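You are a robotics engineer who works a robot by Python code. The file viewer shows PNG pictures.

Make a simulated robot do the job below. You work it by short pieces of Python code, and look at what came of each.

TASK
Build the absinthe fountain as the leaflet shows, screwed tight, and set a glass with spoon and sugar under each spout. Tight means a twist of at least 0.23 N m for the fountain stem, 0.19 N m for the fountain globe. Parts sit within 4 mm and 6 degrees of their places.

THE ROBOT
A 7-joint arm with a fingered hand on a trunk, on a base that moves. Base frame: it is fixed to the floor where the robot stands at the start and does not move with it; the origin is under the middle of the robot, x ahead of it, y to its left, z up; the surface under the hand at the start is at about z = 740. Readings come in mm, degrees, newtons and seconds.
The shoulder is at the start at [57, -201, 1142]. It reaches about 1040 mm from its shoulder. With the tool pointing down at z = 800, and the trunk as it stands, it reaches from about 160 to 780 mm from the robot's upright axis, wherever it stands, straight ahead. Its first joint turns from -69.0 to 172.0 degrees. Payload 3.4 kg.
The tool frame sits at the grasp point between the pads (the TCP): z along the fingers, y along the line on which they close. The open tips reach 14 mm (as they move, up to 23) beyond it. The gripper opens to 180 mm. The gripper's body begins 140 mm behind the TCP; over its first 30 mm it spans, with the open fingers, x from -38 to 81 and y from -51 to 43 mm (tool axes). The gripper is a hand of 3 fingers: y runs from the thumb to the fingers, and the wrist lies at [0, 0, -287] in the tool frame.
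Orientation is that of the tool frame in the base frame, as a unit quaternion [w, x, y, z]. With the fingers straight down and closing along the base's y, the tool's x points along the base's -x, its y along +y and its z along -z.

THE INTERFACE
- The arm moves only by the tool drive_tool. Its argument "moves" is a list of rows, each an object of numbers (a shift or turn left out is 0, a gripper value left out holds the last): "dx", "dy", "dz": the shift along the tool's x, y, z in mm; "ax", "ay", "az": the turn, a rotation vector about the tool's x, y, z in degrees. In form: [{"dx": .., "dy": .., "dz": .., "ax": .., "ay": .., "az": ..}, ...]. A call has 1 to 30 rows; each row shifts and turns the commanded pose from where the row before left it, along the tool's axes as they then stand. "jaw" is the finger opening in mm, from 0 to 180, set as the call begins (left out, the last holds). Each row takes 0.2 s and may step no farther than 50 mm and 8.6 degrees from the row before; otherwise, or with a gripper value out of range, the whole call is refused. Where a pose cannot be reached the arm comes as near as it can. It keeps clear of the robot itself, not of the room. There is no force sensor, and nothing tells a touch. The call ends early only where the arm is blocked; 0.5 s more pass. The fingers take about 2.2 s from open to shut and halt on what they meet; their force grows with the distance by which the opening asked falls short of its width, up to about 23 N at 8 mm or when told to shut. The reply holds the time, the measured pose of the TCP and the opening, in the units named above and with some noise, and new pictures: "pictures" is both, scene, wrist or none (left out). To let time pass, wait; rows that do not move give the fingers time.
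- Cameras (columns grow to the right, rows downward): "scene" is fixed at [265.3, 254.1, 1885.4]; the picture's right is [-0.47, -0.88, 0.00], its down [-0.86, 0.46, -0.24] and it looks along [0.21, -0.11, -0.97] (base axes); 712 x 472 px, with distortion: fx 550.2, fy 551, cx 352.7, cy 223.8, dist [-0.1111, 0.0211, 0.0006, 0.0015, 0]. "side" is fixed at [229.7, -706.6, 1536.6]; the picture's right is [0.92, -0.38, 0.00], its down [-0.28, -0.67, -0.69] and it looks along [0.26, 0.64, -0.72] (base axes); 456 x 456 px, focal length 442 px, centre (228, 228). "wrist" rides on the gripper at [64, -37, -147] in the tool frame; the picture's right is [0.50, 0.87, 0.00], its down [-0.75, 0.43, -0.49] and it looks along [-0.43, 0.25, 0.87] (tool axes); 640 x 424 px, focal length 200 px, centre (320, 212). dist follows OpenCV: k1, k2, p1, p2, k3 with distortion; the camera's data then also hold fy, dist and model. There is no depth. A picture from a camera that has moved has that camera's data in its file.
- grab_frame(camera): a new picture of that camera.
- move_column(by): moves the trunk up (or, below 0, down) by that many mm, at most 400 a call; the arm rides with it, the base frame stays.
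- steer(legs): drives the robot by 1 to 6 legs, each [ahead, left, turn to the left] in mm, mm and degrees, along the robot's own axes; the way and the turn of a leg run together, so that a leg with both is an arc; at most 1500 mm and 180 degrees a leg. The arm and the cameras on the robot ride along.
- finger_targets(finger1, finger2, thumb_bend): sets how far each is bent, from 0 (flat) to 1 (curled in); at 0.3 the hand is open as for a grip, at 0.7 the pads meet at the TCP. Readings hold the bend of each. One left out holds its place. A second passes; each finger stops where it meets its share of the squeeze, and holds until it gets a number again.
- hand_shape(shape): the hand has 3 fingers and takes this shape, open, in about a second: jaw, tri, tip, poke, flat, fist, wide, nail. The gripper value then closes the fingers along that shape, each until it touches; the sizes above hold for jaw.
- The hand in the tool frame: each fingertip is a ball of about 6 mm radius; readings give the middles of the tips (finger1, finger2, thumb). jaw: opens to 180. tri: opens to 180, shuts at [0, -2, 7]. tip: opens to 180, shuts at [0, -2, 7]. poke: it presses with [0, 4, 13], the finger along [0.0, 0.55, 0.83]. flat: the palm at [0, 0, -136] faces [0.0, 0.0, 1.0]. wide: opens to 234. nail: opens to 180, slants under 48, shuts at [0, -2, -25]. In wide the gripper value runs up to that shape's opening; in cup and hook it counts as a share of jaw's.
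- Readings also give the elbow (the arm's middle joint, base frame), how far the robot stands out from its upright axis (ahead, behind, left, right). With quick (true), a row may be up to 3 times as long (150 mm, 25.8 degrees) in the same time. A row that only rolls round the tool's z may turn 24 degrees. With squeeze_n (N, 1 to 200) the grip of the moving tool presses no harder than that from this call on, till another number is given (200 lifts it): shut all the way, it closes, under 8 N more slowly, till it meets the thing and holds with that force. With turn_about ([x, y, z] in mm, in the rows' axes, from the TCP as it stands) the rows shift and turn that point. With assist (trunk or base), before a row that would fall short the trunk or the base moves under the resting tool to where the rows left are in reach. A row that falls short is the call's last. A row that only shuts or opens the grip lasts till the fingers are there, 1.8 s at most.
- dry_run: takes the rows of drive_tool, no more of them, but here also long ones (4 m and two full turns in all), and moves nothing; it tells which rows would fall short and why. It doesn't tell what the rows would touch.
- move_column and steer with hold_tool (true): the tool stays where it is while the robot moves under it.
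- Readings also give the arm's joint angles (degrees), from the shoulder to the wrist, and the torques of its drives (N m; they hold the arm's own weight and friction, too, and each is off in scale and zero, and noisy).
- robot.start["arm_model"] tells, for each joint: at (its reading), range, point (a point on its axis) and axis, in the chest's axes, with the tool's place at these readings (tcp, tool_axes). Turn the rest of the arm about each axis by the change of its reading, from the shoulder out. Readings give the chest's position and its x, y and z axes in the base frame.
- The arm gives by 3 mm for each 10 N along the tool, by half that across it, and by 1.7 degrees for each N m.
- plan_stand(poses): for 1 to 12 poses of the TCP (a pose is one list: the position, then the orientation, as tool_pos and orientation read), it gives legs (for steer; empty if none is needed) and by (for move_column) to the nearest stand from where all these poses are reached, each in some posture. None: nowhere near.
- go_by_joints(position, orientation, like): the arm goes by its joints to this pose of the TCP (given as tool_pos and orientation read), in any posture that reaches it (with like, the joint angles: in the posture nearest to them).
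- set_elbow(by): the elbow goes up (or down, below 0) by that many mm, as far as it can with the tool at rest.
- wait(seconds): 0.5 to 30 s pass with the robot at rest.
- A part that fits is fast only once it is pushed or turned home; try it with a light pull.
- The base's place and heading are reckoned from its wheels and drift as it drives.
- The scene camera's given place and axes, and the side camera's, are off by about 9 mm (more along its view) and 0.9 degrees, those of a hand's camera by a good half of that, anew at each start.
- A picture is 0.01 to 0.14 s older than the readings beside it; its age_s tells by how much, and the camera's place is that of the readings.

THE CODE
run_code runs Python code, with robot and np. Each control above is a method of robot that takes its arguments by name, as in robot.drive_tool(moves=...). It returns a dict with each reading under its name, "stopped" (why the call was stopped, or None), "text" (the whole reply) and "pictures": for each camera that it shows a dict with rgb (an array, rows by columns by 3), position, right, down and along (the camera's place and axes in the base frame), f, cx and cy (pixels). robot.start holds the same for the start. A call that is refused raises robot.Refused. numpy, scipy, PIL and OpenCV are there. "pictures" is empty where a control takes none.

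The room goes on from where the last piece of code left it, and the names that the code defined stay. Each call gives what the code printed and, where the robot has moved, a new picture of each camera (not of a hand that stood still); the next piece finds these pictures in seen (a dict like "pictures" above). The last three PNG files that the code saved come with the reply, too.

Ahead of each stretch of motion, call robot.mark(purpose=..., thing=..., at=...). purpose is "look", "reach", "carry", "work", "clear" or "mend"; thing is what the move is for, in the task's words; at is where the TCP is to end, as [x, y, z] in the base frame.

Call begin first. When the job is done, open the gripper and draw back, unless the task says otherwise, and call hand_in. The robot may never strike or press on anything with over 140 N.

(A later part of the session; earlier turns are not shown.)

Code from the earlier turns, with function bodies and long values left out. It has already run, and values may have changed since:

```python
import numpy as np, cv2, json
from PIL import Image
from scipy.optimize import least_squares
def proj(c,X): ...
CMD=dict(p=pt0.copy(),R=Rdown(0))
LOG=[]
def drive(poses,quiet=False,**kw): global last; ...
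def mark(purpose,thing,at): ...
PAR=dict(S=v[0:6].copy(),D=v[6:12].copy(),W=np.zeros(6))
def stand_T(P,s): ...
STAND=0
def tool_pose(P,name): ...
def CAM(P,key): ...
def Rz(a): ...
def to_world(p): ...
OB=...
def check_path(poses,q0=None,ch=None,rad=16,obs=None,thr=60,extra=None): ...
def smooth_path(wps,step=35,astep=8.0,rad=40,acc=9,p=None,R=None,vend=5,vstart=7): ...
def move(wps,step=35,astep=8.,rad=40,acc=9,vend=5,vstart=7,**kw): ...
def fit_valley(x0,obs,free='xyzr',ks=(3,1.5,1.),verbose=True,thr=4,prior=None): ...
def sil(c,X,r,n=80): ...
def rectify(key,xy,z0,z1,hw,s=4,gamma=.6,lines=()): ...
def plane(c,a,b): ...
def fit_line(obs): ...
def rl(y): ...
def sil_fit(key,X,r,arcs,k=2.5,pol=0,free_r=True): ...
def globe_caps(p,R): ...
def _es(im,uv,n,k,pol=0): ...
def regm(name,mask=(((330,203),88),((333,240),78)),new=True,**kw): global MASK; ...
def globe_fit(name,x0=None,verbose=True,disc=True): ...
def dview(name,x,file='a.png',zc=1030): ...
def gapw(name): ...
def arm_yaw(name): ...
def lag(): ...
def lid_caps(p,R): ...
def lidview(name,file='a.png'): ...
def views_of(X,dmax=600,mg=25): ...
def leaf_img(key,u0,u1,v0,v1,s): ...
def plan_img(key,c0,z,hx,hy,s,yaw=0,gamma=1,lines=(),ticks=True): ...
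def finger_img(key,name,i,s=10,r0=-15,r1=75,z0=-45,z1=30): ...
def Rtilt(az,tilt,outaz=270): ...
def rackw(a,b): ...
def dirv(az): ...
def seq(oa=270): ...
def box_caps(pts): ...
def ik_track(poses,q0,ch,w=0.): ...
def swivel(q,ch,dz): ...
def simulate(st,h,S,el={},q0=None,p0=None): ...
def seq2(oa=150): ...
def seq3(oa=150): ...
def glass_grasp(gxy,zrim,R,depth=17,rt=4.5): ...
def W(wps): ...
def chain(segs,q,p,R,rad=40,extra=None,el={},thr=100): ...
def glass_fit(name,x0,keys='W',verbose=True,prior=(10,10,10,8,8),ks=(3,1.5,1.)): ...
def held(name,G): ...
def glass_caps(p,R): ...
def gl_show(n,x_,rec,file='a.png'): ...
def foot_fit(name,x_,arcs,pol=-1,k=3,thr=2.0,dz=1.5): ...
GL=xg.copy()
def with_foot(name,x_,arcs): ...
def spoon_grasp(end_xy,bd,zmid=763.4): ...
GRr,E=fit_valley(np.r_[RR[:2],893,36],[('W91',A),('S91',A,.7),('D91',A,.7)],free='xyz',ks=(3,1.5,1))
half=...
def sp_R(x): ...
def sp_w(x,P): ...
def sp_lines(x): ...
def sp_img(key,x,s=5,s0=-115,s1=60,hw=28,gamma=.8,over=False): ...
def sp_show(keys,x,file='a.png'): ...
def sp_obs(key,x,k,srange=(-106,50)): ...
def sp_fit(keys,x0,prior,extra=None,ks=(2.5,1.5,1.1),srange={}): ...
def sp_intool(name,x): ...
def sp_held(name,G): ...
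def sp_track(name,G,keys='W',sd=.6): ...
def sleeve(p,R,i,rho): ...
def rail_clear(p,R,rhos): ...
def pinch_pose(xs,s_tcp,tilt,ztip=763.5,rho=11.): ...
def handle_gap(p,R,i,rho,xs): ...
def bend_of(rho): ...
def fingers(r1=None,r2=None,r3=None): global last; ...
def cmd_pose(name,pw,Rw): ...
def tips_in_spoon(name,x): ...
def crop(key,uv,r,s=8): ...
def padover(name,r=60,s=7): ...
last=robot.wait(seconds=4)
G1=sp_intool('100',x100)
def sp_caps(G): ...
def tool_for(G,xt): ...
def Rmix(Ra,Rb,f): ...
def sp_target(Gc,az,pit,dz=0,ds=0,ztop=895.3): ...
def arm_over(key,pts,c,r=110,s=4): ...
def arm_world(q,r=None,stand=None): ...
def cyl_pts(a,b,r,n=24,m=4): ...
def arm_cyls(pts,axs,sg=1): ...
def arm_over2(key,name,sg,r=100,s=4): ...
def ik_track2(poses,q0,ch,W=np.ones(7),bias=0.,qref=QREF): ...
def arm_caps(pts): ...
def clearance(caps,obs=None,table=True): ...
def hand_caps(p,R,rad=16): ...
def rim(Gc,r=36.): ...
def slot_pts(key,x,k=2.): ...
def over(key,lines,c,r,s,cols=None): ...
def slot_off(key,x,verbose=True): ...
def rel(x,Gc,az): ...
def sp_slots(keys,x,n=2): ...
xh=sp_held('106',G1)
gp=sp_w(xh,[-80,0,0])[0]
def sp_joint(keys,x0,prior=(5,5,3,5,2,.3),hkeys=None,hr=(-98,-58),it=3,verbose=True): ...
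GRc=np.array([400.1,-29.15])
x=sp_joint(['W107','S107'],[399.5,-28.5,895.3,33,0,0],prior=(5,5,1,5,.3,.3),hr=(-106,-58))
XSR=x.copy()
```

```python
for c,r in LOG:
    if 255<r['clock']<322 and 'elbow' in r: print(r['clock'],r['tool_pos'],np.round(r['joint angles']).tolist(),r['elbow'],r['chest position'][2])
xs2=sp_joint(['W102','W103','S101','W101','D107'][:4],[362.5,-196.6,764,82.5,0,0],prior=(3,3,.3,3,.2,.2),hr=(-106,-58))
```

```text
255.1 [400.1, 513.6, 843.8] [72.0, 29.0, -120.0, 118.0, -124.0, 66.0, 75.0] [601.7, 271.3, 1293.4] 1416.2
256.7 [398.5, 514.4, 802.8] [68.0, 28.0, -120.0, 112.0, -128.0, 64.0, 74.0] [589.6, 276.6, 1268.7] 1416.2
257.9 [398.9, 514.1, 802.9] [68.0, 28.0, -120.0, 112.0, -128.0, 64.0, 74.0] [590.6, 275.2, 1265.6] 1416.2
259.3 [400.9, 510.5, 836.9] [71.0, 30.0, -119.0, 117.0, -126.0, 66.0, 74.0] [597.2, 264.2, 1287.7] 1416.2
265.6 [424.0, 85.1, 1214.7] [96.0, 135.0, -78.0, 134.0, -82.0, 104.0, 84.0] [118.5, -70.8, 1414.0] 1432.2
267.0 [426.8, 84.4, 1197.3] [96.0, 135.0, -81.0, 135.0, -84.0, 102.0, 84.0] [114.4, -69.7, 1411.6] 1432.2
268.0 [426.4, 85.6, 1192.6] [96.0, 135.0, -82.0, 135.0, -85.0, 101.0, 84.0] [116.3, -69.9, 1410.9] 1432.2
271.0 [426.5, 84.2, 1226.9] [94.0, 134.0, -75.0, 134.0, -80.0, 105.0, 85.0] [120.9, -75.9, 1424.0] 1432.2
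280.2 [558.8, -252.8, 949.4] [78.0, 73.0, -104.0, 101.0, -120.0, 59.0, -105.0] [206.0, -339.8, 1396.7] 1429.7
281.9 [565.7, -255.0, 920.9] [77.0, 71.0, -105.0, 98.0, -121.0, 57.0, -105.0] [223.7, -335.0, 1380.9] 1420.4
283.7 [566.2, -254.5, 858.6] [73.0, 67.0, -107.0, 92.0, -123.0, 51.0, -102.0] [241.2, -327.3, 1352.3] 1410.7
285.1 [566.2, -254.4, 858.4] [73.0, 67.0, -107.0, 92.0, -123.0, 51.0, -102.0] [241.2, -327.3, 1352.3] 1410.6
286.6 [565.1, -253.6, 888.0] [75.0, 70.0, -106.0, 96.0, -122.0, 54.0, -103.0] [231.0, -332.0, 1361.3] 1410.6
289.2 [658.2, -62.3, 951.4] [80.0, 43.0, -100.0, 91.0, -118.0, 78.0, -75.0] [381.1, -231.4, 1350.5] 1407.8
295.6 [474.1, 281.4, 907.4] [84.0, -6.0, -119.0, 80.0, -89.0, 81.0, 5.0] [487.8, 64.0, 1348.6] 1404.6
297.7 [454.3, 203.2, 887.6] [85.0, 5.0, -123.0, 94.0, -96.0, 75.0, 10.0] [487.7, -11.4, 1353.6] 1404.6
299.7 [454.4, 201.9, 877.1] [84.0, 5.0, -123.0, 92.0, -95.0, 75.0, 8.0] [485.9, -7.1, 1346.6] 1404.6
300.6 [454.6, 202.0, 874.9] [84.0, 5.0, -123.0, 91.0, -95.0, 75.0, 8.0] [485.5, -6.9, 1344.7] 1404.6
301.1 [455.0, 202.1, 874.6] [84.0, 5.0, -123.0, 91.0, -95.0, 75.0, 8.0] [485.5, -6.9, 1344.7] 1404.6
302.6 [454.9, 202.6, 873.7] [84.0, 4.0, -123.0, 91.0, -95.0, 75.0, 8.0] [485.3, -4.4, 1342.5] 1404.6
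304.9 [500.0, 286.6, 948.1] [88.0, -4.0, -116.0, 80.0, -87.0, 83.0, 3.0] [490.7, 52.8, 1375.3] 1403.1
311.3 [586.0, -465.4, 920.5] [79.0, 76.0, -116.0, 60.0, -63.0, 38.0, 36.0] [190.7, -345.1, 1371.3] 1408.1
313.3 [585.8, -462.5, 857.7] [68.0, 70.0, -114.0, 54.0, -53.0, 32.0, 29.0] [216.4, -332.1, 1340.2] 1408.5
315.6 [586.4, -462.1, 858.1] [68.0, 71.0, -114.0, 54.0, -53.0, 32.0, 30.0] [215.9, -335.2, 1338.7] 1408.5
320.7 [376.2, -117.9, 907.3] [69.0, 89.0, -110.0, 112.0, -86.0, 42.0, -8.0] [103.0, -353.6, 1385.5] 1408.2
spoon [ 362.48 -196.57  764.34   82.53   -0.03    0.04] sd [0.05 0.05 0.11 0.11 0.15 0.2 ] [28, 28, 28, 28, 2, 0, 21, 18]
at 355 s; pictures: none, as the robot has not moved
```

```python
xs2=np.r_[xs2[:2],764,xs2[3],0,0]
def spoon_pts(x):
    s=np.linspace(-105,48,52); hw=np.interp(s,half[:,0],half[:,1]); return np.vstack([sp_w(x,np.c_[s,hw*f,0*s]) for f in(-1,0,1)])
OB['spR']=spoon_pts(XSR)
def pinch_pose2(xs,s_tcp,tilt,oa,ztip=763.3,rho=11.):
    R=Rtilt(xs[3],tilt,oa); mid=sp_w(np.r_[xs[:4],0,0],[s_tcp,0,0])[0]
    ctr=np.r_[mid[:2],ztip+rho*.5*np.sin(np.radians(tilt))]; return ctr-R@[0,0,7],R
for s_tcp in (-81,-82,-83,-84,-85):
    p,R=pinch_pose2(xs2,s_tcp,14,210); print(s_tcp,p,'rail',np.round(rail_clear(p,R,[33,17,17]),1),np.round(rail_clear(p,R,[33,20,20]),1),[ (rho,handle_gap(p,R,0,rho,xs2+np.r_[-1.6*dirv(xs2[3]),0,0,0])[0]) for rho in(26,24,22,20)])
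def left_trip(G,p0,R0,pit=2.5):
    Rl=lambda yaw: Rz(yaw-y0)@R0
    M=R0@G[1]; y0=np.degrees(np.arctan2(M[1,0],M[0,0]))
    pA,RA=tool_for(G,sp_target(GL,-58.6,pit,12,-5)); pT,RT=tool_for(G,sp_target(GL,-58.6,pit))
    s1=[(p0+[0,0,25],R0),(p0+[40,0,95],Rl(y0+5)),(np.r_[520,-255,925],Rl(110)),(np.r_[625,-170,945],Rl(135)),(np.r_[665,-60,948],Rl(160))]
    s2=[(np.r_[675,60,948],Rl(182)),(np.r_[660,190,945],Rl(208)),(np.r_[600,300,935],Rl(235))]
    s3=[(np.r_[510,345,928],Rl(263)),(np.r_[430,325,922],Rl(288)),(pA,RA)]
    return s1,s2,s3,[(pT,RT)]
for oa in (210,90):
    pg,Rg=pinch_pose2(xs2,-83,14,oa); xh=np.r_[xs2[:3]+[0,0,3.3],xs2[3],2.4,0]; Gp=(Rg.T@(xh[:3]-pg),Rg.T@sp_R(xh))
    p7,R7=tool_pose(PAR,'107')
    ap=[(p7-14*dirv(31.4)+[0,0,30],R7),(np.r_[310,-150,940],Rmix(R7,Rg,.25)),(np.r_[340,-255,880],Rmix(R7,Rg,.85)),(pg+[0,0,35],Rg),(pg,Rg)]
    print('oa',oa); q,p,R=chain([ap],last['joint angles'],CMD['p'],CMD['R'],rad=22,thr=50)
    chain(left_trip(Gp,pg,Rg),q,p,R,rad=14,extra=sp_caps(Gp),el={1:100},thr=70)
```

```text
-81 [ 352.16 -275.21  771.42] rail [  1.5 749.2] [  0.  748.8] [(26, np.float64(0.8)), (24, np.float64(-0.3)), (22, np.float64(-1.5)), (20, np.float64(-2.9))]
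-82 [ 352.03 -276.2   771.42] rail [  2.3 749.2] [  1.  748.8] [(26, np.float64(1.1)), (24, np.float64(0.1)), (22, np.float64(-1.1)), (20, np.float64(-2.4))]
-83 [ 351.9  -277.19  771.42] rail [  3.1 749.2] [  1.7 748.8] [(26, np.float64(1.5)), (24, np.float64(0.4)), (22, np.float64(-0.7)), (20, np.float64(-1.9))]
-84 [ 351.77 -278.18  771.42] rail [  4.1 749.2] [  2.6 748.8] [(26, np.float64(1.7)), (24, np.float64(0.7)), (22, np.float64(-0.3)), (20, np.float64(-1.5))]
-85 [ 351.64 -279.17  771.42] rail [  5.  749.2] [  3.5 748.8] [(26, np.float64(2.0)), (24, np.float64(1.0)), (22, np.float64(-0.0)), (20, np.float64(-1.1))]
oa 210
n 14 max ik err 0.0 end q [  64.   74. -116.   97. -124.   50.   16.] elbow [ 188. -342. 1335.] min elbow z 1335
{'arm': (31, 'C:hand', 0), 'globe': (42, 'neck', 0), 'taps': (19, 'C:hand', 0), 'rack': (-2, 'tip', 13), 'gR': (29, 'pad', 0), 'spR': (5, 'tip', 0), 'table': (15, 'tip', 13)}
n 18 max ik err 0.0 end q [  81.   49. -102.   89. -109.   64.  -58.] elbow [ 353. -263. 1358.] min elbow z 1339
{'marble': (68, 'spoon', 0), 'rack': (-2, 'tip', 0), 'table': (23, 'tip', 0)}
n 15 max ik err 0.0 end q [  93.   10. -125.   86.  -88.   43. -103.] elbow [ 483.  -46. 1412.] min elbow z 1412
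{'gL': (48, 'spoon', 14)}
n 12 max ik err 0.0 end q [  92.   14. -128.  106.  -89.   42. -160.] elbow [ 476.  -74. 1400.] min elbow z 1400
{'arm': (20, 'C:hand', 11), 'globe': (43, 'C:hand', 11), 'taps': (23, 'C:hand', 11), 'gL': (14, 'spoon', 11)}
n 3 max ik err 0.0 end q [  91.   14. -129.  105.  -89.   41. -161.] elbow [ 475.  -76. 1393.] min elbow z 1393
{'arm': (11, 'C:hand', 2), 'globe': (38, 'neck', 2), 'taps': (13, 'C:hand', 2), 'gL': (2, 'spoon', 2)}
oa 90
n 16 max ik err 0.0 end q [  61.   74. -113.   97. -124.   51.  136.] elbow [ 183. -343. 1332.] min elbow z 1332
{'arm': (31, 'C:hand', 0), 'globe': (42, 'neck', 0), 'taps': (19, 'C:hand', 0), 'rack': (-2, 'tip', 15), 'gR': (29, 'pad', 0), 'spR': (5, 'tip', 0), 'table': (15, 'tip', 15)}
n 18 max ik err 0.0 end q [  79.   49.  -99.   89. -110.   66.   61.] elbow [ 349. -264. 1349.] min elbow z 1336
{'marble': (68, 'spoon', 0), 'rack': (-2, 'tip', 0), 'table': (23, 'tip', 0)}
n 15 max ik err 0.0 end q [  92.   11. -123.   86.  -90.   44.   17.] elbow [ 482.  -51. 1405.] min elbow z 1405
{'gL': (48, 'spoon', 14)}
n 12 max ik err 0.0 end q [  91.   15. -127.  106.  -90.   43.  -40.] elbow [ 475.  -79. 1395.] min elbow z 1394
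{'arm': (20, 'C:hand', 11), 'globe': (43, 'C:hand', 11), 'taps': (23, 'C:hand', 11), 'gL': (14, 'spoon', 11)}
n 3 max ik err 0.0 end q [  90.   15. -128.  105.  -90.   42.  -41.] elbow [ 474.  -80. 1387.] min elbow z 1387
{'arm': (11, 'C:hand', 2), 'globe': (38, 'neck', 2), 'taps': (13, 'C:hand', 2), 'gL': (2, 'spoon', 2)}
at 355 s; pictures: none, as the robot has not moved
```

```python
pg,Rg=pinch_pose2(xs2,-85,14,210); p7,R7=tool_pose(PAR,'107')
ap=[(p7-10*dirv(31.4)+[0,0,32],R7),(np.r_[305,-140,945],Rmix(R7,Rg,.2)),(np.r_[338,-255,885],Rmix(R7,Rg,.85)),(pg+[0,0,50],Rg),(pg+[0,0,22],Rg)]
ps=smooth_path(W(ap),step=30,astep=6,rad=22,acc=6,vend=4,vstart=5); tr=check_path(ps,rad=24,thr=50)
print([np.round(to_world(p)) .tolist() for p,R in ps[:6]])
def pad_clear(ps,rhos,keys):
    out={}
    Rs,ts=stand_T(PAR,STAND)
    for k in keys:
        m=[]
        for p,R in ps:
            p=Rs@p+ts; R=Rs@R; d=1e9
            for i in range(3):
                for P,r_ in zip(sleeve(p,R,i,rhos[i]),(5.5,0.5)): d=min(d,np.linalg.norm(P[:,None]-OB[k][None],axis=2).min()-r_)
            m.append(round(d,1))
        out[k]=m
    print(out)
pad_clear(ps[:8],[32,22,22],['spR','gR'])
```

```text
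n 17 max ik err 0.0 end q [  66.   77. -115.  100. -123.   53.   15.] elbow [ 173. -347. 1347.] min elbow z 1338
{'arm': (29, 'C:hand', 0), 'globe': (41, 'neck', 0), 'taps': (17, 'C:hand', 0), 'rack': (12, 'tip', 16), 'gR': (27, 'pad', 0), 'spR': (5, 'tip', 0), 'table': (37, 'tip', 16)}
[[328.0, -74.0, 906.0], [325.0, -76.0, 915.0], [320.0, -83.0, 928.0], [315.0, -101.0, 938.0], [309.0, -126.0, 942.0], [308.0, -151.0, 939.0]]
{'spR': [np.float64(7.6), np.float64(9.8), np.float64(15.5), np.float64(19.5), np.float64(28.8), np.float64(41.7), np.float64(49.7), np.float64(65.2)], 'gR': [np.float64(26.1), np.float64(32.3), np.float64(44.8), np.float64(61.2), np.float64(79.8), np.float64(94.3), np.float64(103.1), np.float64(115.6)]}
at 355 s; pictures: none, as the robot has not moved
```

```python
mark('reach','spoon',pg)
r=drive(ps)
regm('108')
x=sp_joint(['W108','S108'],xs2,prior=(3,3,.5,3,.2,.2),hr=(-106,-58)); print(xs2); tips_in_spoon('108',x)
xr=sp_joint(['S108','D108'],XSR,prior=(3,3,.3,3,.2,.2),hr=(-106,-58)); rel(xr,GRc,31.4)
Image.fromarray(np.vstack([over('W108',sp_lines(x),(295,225),62,7),over('S108',sp_lines(xr)+[rim(GRr)],(478,232),62,7)])).save('a.png')
```

```text
t 358.8 pos [348.7, -279.8, 794.7] err [-1.19  1.85  1.28] rot [-0.07  0.03 -0.08] gap 33.1 stop None
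   q [64.2, 76.9, -113.3, 100.8, -124.3, 54.0, 15.7] tau [7.77, 7.73, 5.09, 0.64, 0.19, 0.16, 0.11]
108 edges ['mar0', 'mar1', 'mar2', 'rack1', 'rack2', 'rack3', 'tab0', 'tab1'] stand [1.56 2.36 0.02] dv [-0.08 -0.84 -0.76 -0.02 -0.01  0.02]
 tool [ 350.81 -279.24  793.63] cmd(world) [ 351.64 -279.2   793.42] tilt [ -1.78 -13.98] yaw 113.3
spoon [ 362.47 -196.67  764.38   82.51   -0.04    0.01] sd [0.11 0.11 0.24 0.14 0.19 0.2 ] [22, 20, 19, 13]
[ 362.48 -196.57  764.     82.53    0.      0.  ]
tips in spoon frame [[-117.0, -0.1, 29.9], [-74.4, 19.6, 18.7], [-73.9, -18.5, 19.1]]
spoon [400.61 -29.22 895.06  31.86  -0.18  -0.01] sd [0.21 0.24 0.27 0.27 0.18 0.2 ] [16, 2, 21, 18]
off the place: along 0.4 across -0.3 yaw 0.5
at 359 s; pictures: scene, wrist, side, a.png
```

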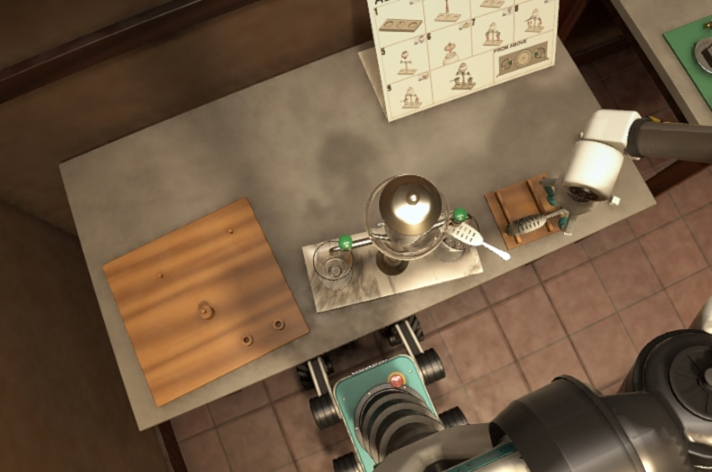

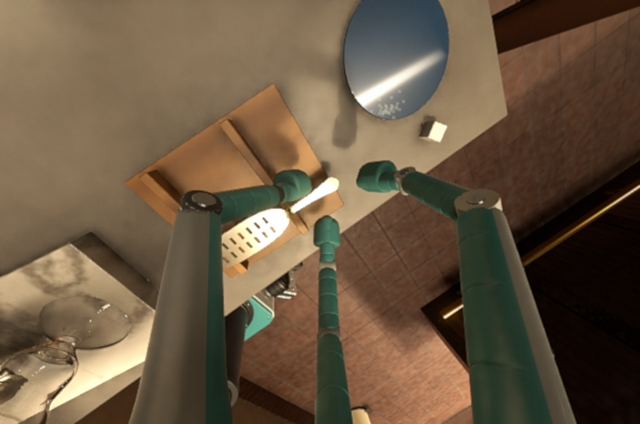

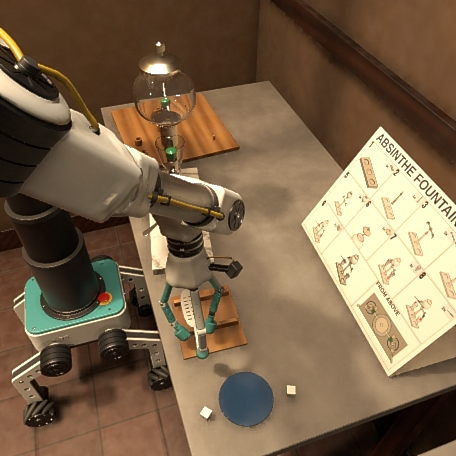

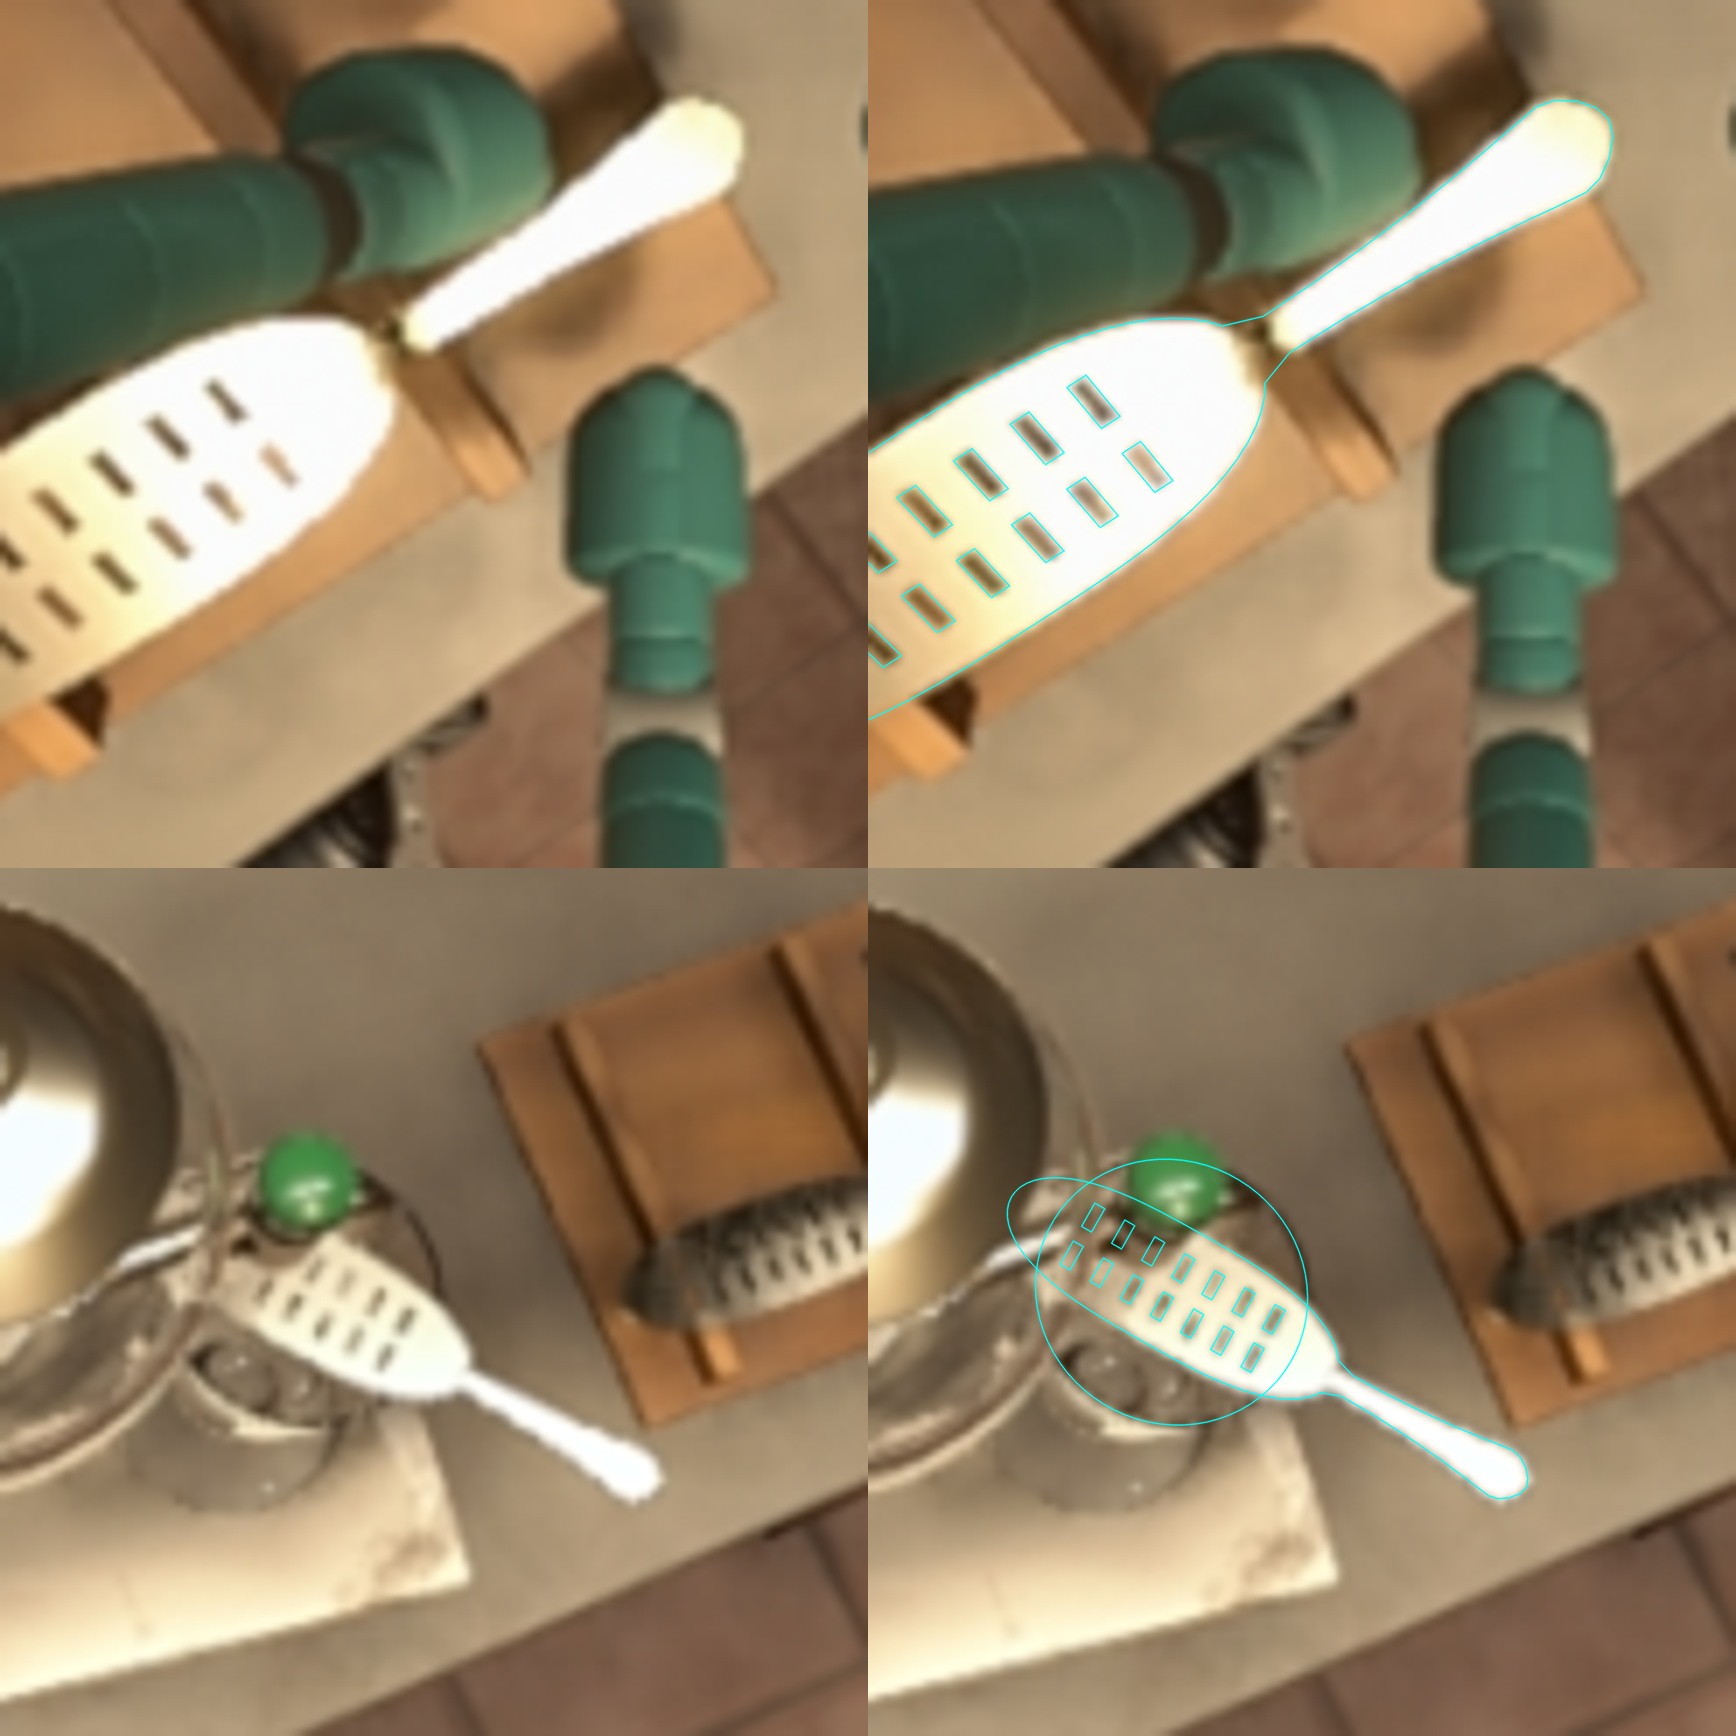

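```python
pg2=pg+[0,0,-.15]; pc,Rc=cmd_pose('108',pg2,Rg)
mark('reach','spoon',pg2)
r=move([(pc+[0,0,10],Rc),(pc,Rc)],step=7,astep=2,rad=5,acc=2,vend=1.5,vstart=4)
regm('109')
x=sp_joint(['W109','S109'],xs2,prior=(3,3,.5,3,.2,.2),hr=(-106,-58)); tips_in_spoon('109',x); print(pg2); x109=x
Image.fromarray(over('W109',sp_lines(x),(295,225),62,7)).save('a.png')
```

```text
t 360.2 pos [351.5, -281.5, 773.3] err [0.78 0.07 2.24] rot [ 0.22 -0.22 -0.09] gap 33.1 stop None
   q [62.0, 74.6, -113.4, 97.5, -124.3, 51.0, 16.2] tau [7.29, 8.75, 5.15, -0.03, 0.38, 0.22, 0.06]
109 edges ['mar0', 'mar1', 'mar2', 'rack0', 'rack1', 'rack2', 'rack3', 'tab0', 'tab1'] stand [1.56 2.38 0.02] dv [-0.46  0.38  0.12 -0.03 -0.04 -0.05]
 tool [ 352.49 -279.29  772.33] cmd(world) [ 352.45 -279.11  771.06] tilt [ -1.63 -13.44] yaw 113.1
spoon [ 362.4  -196.7   764.24   82.5    -0.11    0.02] sd [0.1  0.11 0.21 0.14 0.21 0.2 ] [22, 16, 21, 9]
tips in spoon frame [[-116.8, -1.8, 8.2], [-74.1, 17.9, -2.6], [-73.6, -20.2, -2.0]]
[ 351.64 -279.17  771.27]
at 360 s; pictures: scene, wrist, side, a.png
```

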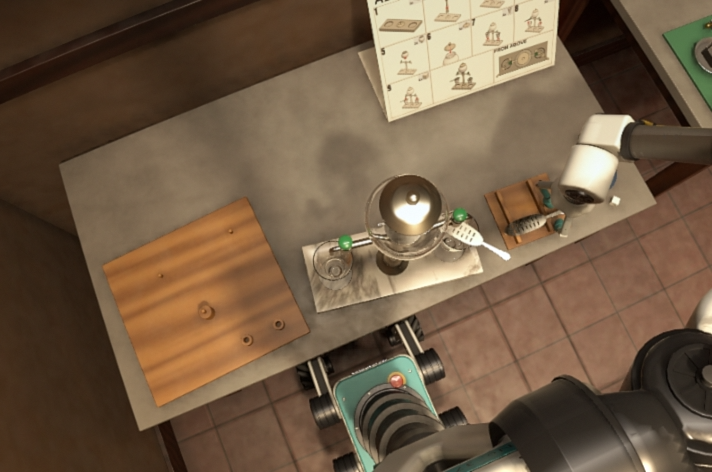

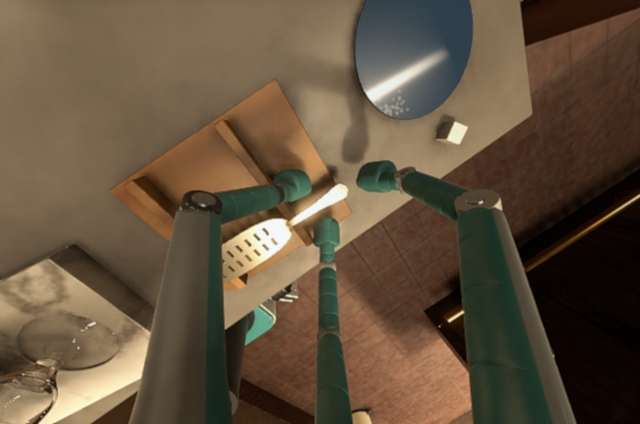

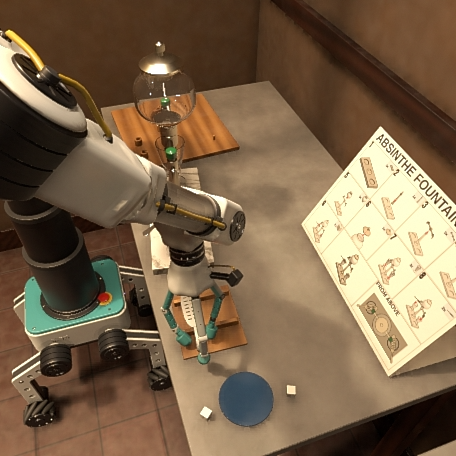

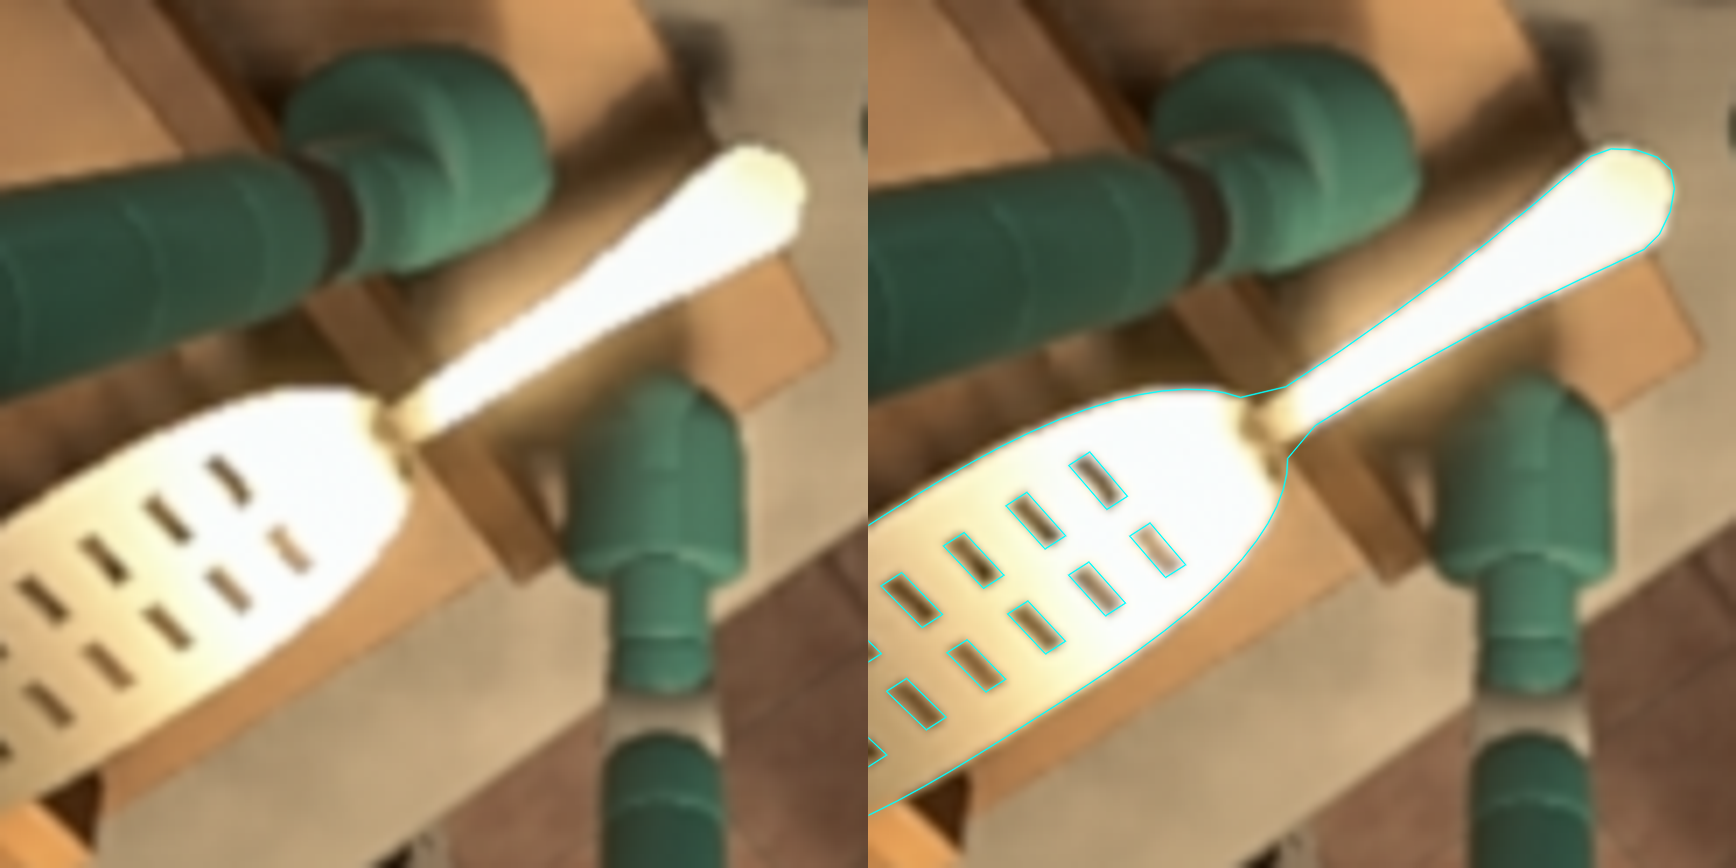

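```python
p9,R9=tool_pose(PAR,'109'); print(rail_clear(p9,R9,[32,22,22]))
r=drive([(CMD['p']+np.array([-.7,0,-.9]),CMD['R'])])
regm('110'); tips_in_spoon('110',x109)
```

```text
(np.float64(2.8622059799762427), np.float64(749.4929031495941))
t 360.7 pos [351.2, -280.9, 769.9] err [ 1.18  0.67 -0.26] rot [ 0.22 -0.22 -0.09] gap 33.1 stop None
   q [61.8, 74.4, -113.5, 97.3, -124.4, 50.8, 16.3] tau [7.54, 8.5, 4.68, 0.6, 0.36, 0.13, 0.04]
110 edges ['mar0', 'mar1', 'mar2', 'rack0', 'rack1', 'rack2', 'rack3', 'tab0', 'tab1'] stand [1.55 2.39 0.02] dv [-0.49  0.16  0.89 -0.11 -0.02  0.01]
 tool [ 352.   -279.13  770.67] cmd(world) [ 351.74 -279.1   770.16] tilt [ -1.59 -13.42] yaw 113.1
tips in spoon frame [[-116.7, -1.3, 6.5], [-74.0, 18.4, -4.2], [-73.5, -19.7, -3.7]]
at 361 s; pictures: scene, wrist, side
```

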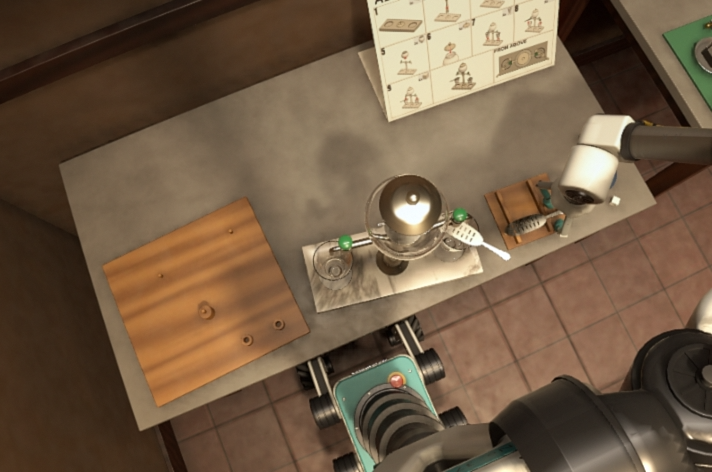

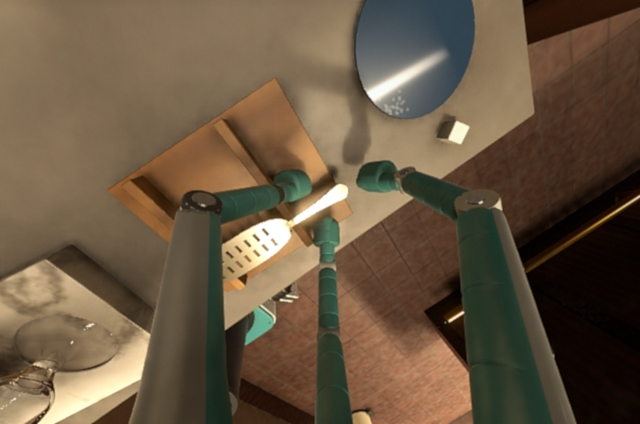

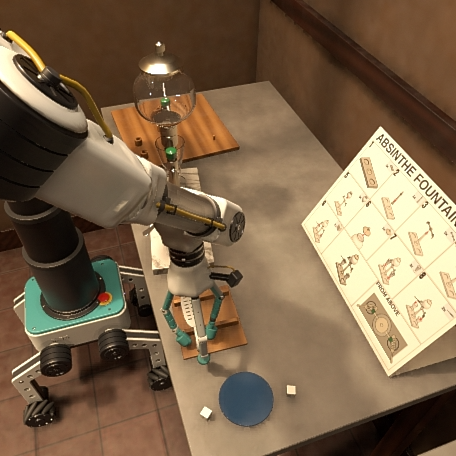

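```python
x=sp_joint(['W110','S110'],xs2,prior=(3,3,.5,3,.2,.2),hr=(-106,-58))
mark('reach','spoon',tool_pose(PAR,'110')[0])
r=fingers(None,9.3,9.3)
regm('111')
x=sp_joint(['W111','S111'],xs2+np.r_[-1*dirv(82.5),0,0,0],prior=(3,3,2,3,2,1),hr=(-106,-58)); tips_in_spoon('111',x); x111=x
p,R=tool_pose(PAR,'111')
for rho in (28,26,24,23,22,21,20): print(rho,handle_gap(p,R,0,rho,x))
Image.fromarray(over('W111',sp_lines(x),(305,220),62,7)).save('a.png')
```

```text
spoon [ 362.39 -196.67  764.21   82.48   -0.05    0.03] sd [0.1  0.11 0.21 0.14 0.19 0.2 ] [22, 16, 21, 9]
tips [[28.8, 15.6, 7.6], [-10.2, 6.9, 8.0], [0.0, -10.9, 7.0]] rho [32.8 12.3 10.9] bend [0.58, 0.67, 0.68] None pos [351.0, -280.9, 769.8]
111 edges ['mar0', 'mar1', 'mar2', 'rack1', 'rack2', 'rack3', 'tab0', 'tab1'] stand [1.53 2.4  0.02] dv [-0.5   0.13  0.81 -0.11 -0.    0.01]
 tool [ 351.81 -279.17  770.5 ] cmd(world) [ 351.72 -279.1   770.16] tilt [ -1.6  -13.42] yaw 113.2
spoon [ 361.89 -198.02  764.4    82.08   -0.71    0.28] sd [0.15 0.12 0.32 0.3  0.67 0.86] [14, 16, 19, 2]
tips in spoon frame [[-115.4, -2.3, 5.0], [-78.4, 9.8, -4.0], [-78.0, -10.7, -2.9]]
28 (np.float64(1.4), array([-0.77, -0.07,  0.63]), array([-105. ,   -0. ,    0.4]))
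26 (np.float64(-0.3), array([-0.63, -0.09,  0.77]), array([-105. ,   -0. ,    0.4]))
24 (np.float64(-1.7), array([-0.37,  0.16,  0.91]), array([-105. ,   -0. ,    0.4]))
23 (np.float64(-2.2), array([-0.39, -0.09,  0.92]), array([-104.5,    1.6,    0.4]))
22 (np.float64(-2.8), array([-0.27,  0.24,  0.93]), array([-104.5,    1.6,    0.4]))
21 (np.float64(-3.4), array([-0.43,  0.11,  0.9 ]), array([-104. ,    2.7,    0.4]))
20 (np.float64(-3.9), array([-0.34,  0.63,  0.7 ]), array([-104. ,    2.7,    0.4]))
at 362 s; pictures: scene, wrist, side, a.png
```

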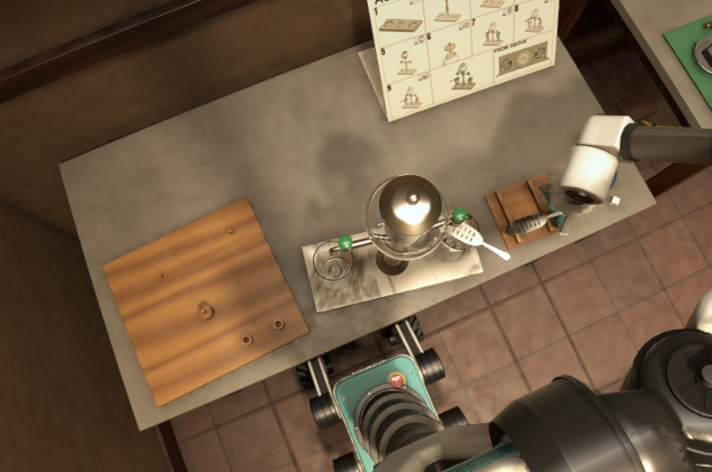

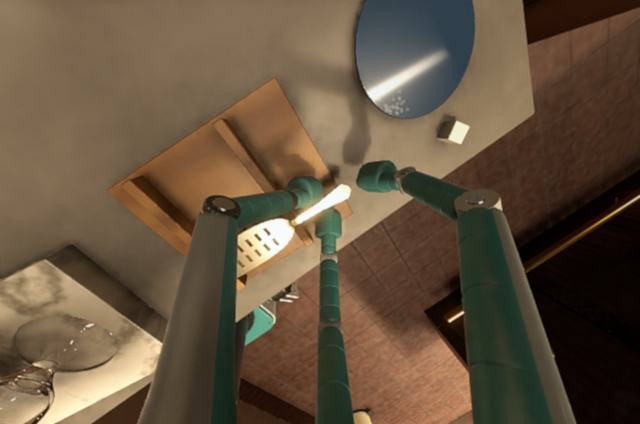

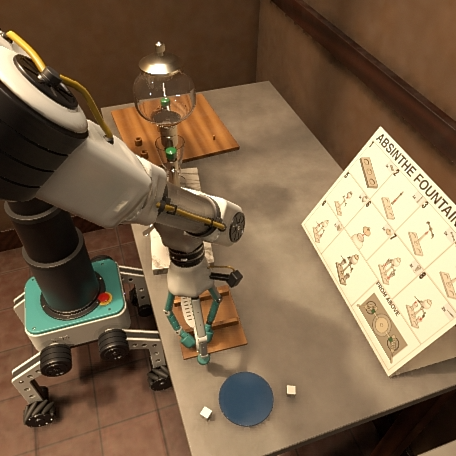

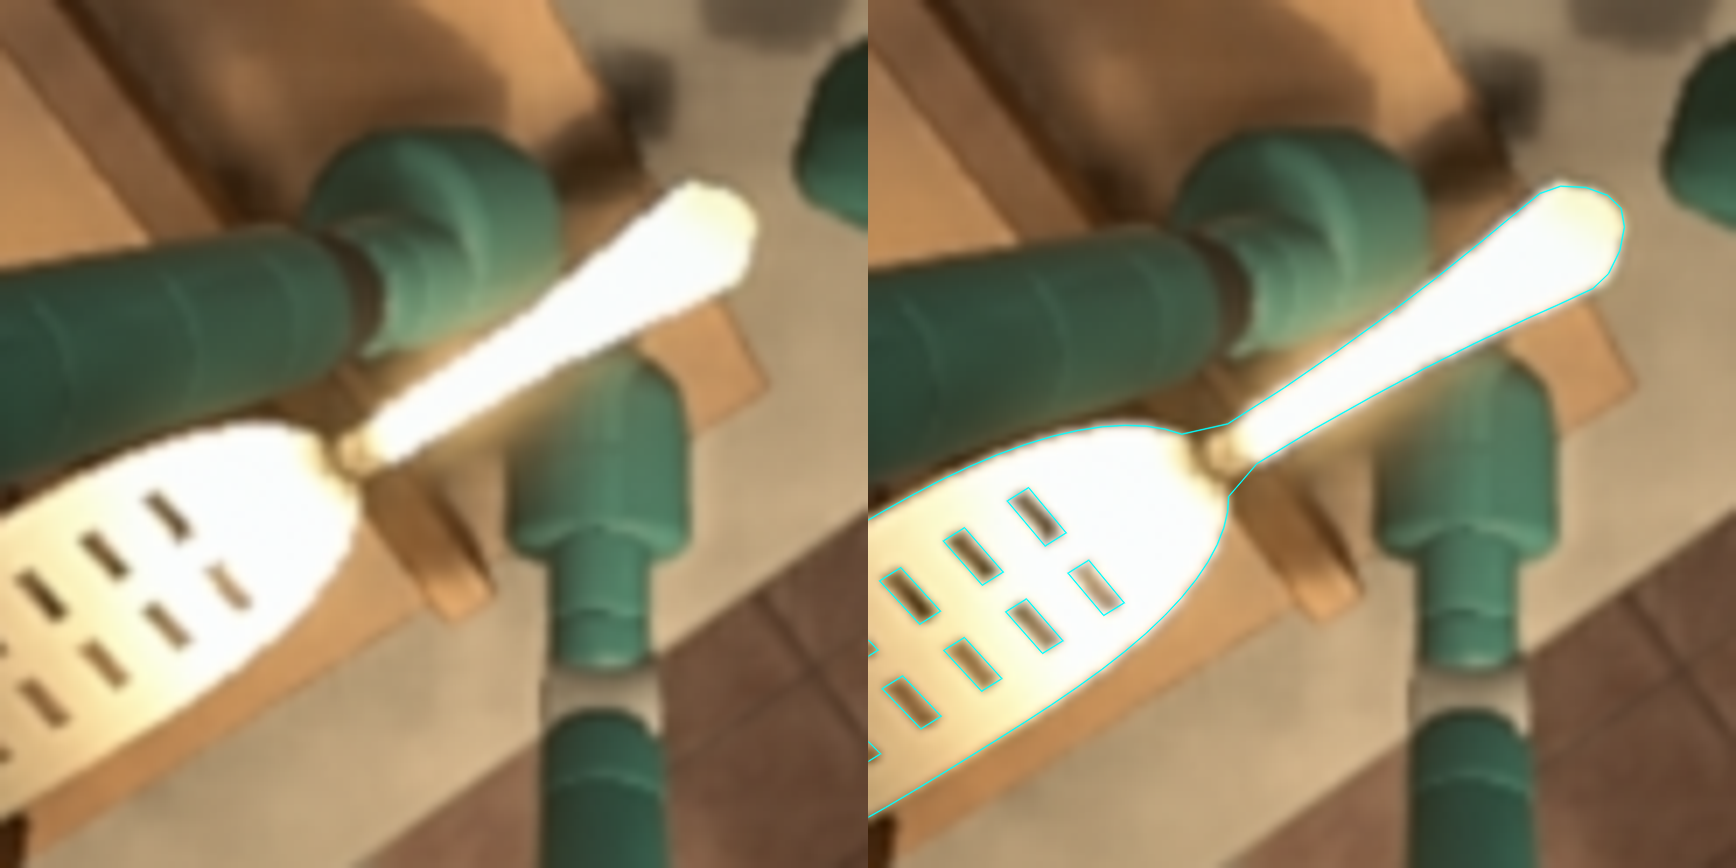

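```python
r=fingers(21.5,None,None)
regm('112')
x=sp_joint(['W112','S112'],np.r_[x111[:2],766,x111[3]-1,1.5,0],prior=(4,4,4,4,4,1.5),hr=(-96,-58),it=4); tips_in_spoon('112',x); x112=x
Image.fromarray(np.vstack([over('W112',sp_lines(x),(305,220),62,7),over('S112',sp_lines(x),(535,222),62,7)])).save('a.png')
```

```text
tips [[19.2, 12.1, 6.4], [-8.8, 5.0, 7.0], [0.1, -10.8, 7.9]] rho [22.7 10.1 10.8] bend [0.63, 0.68, 0.68] None pos [351.0, -280.9, 769.8]
112 edges ['mar0', 'mar1', 'mar2', 'rack1', 'rack2', 'rack3', 'tab0', 'tab1'] stand [1.52 2.4  0.02] dv [-0.47  0.12  0.85 -0.1   0.    0.01]
 tool [ 351.83 -279.17  770.48] cmd(world) [ 351.7  -279.09  770.16] tilt [ -1.6  -13.41] yaw 113.2
spoon [ 362.9  -193.48  766.47   82.61   -3.71    0.23] sd [0.14 0.15 0.33 0.33 0.81 1.12] [10, 18, 12, 2]
tips in spoon frame [[-109.9, 0.9, -4.0], [-82.6, 8.6, -9.4], [-82.6, -9.5, -10.2]]
at 363 s; pictures: scene, wrist, side, a.png
```

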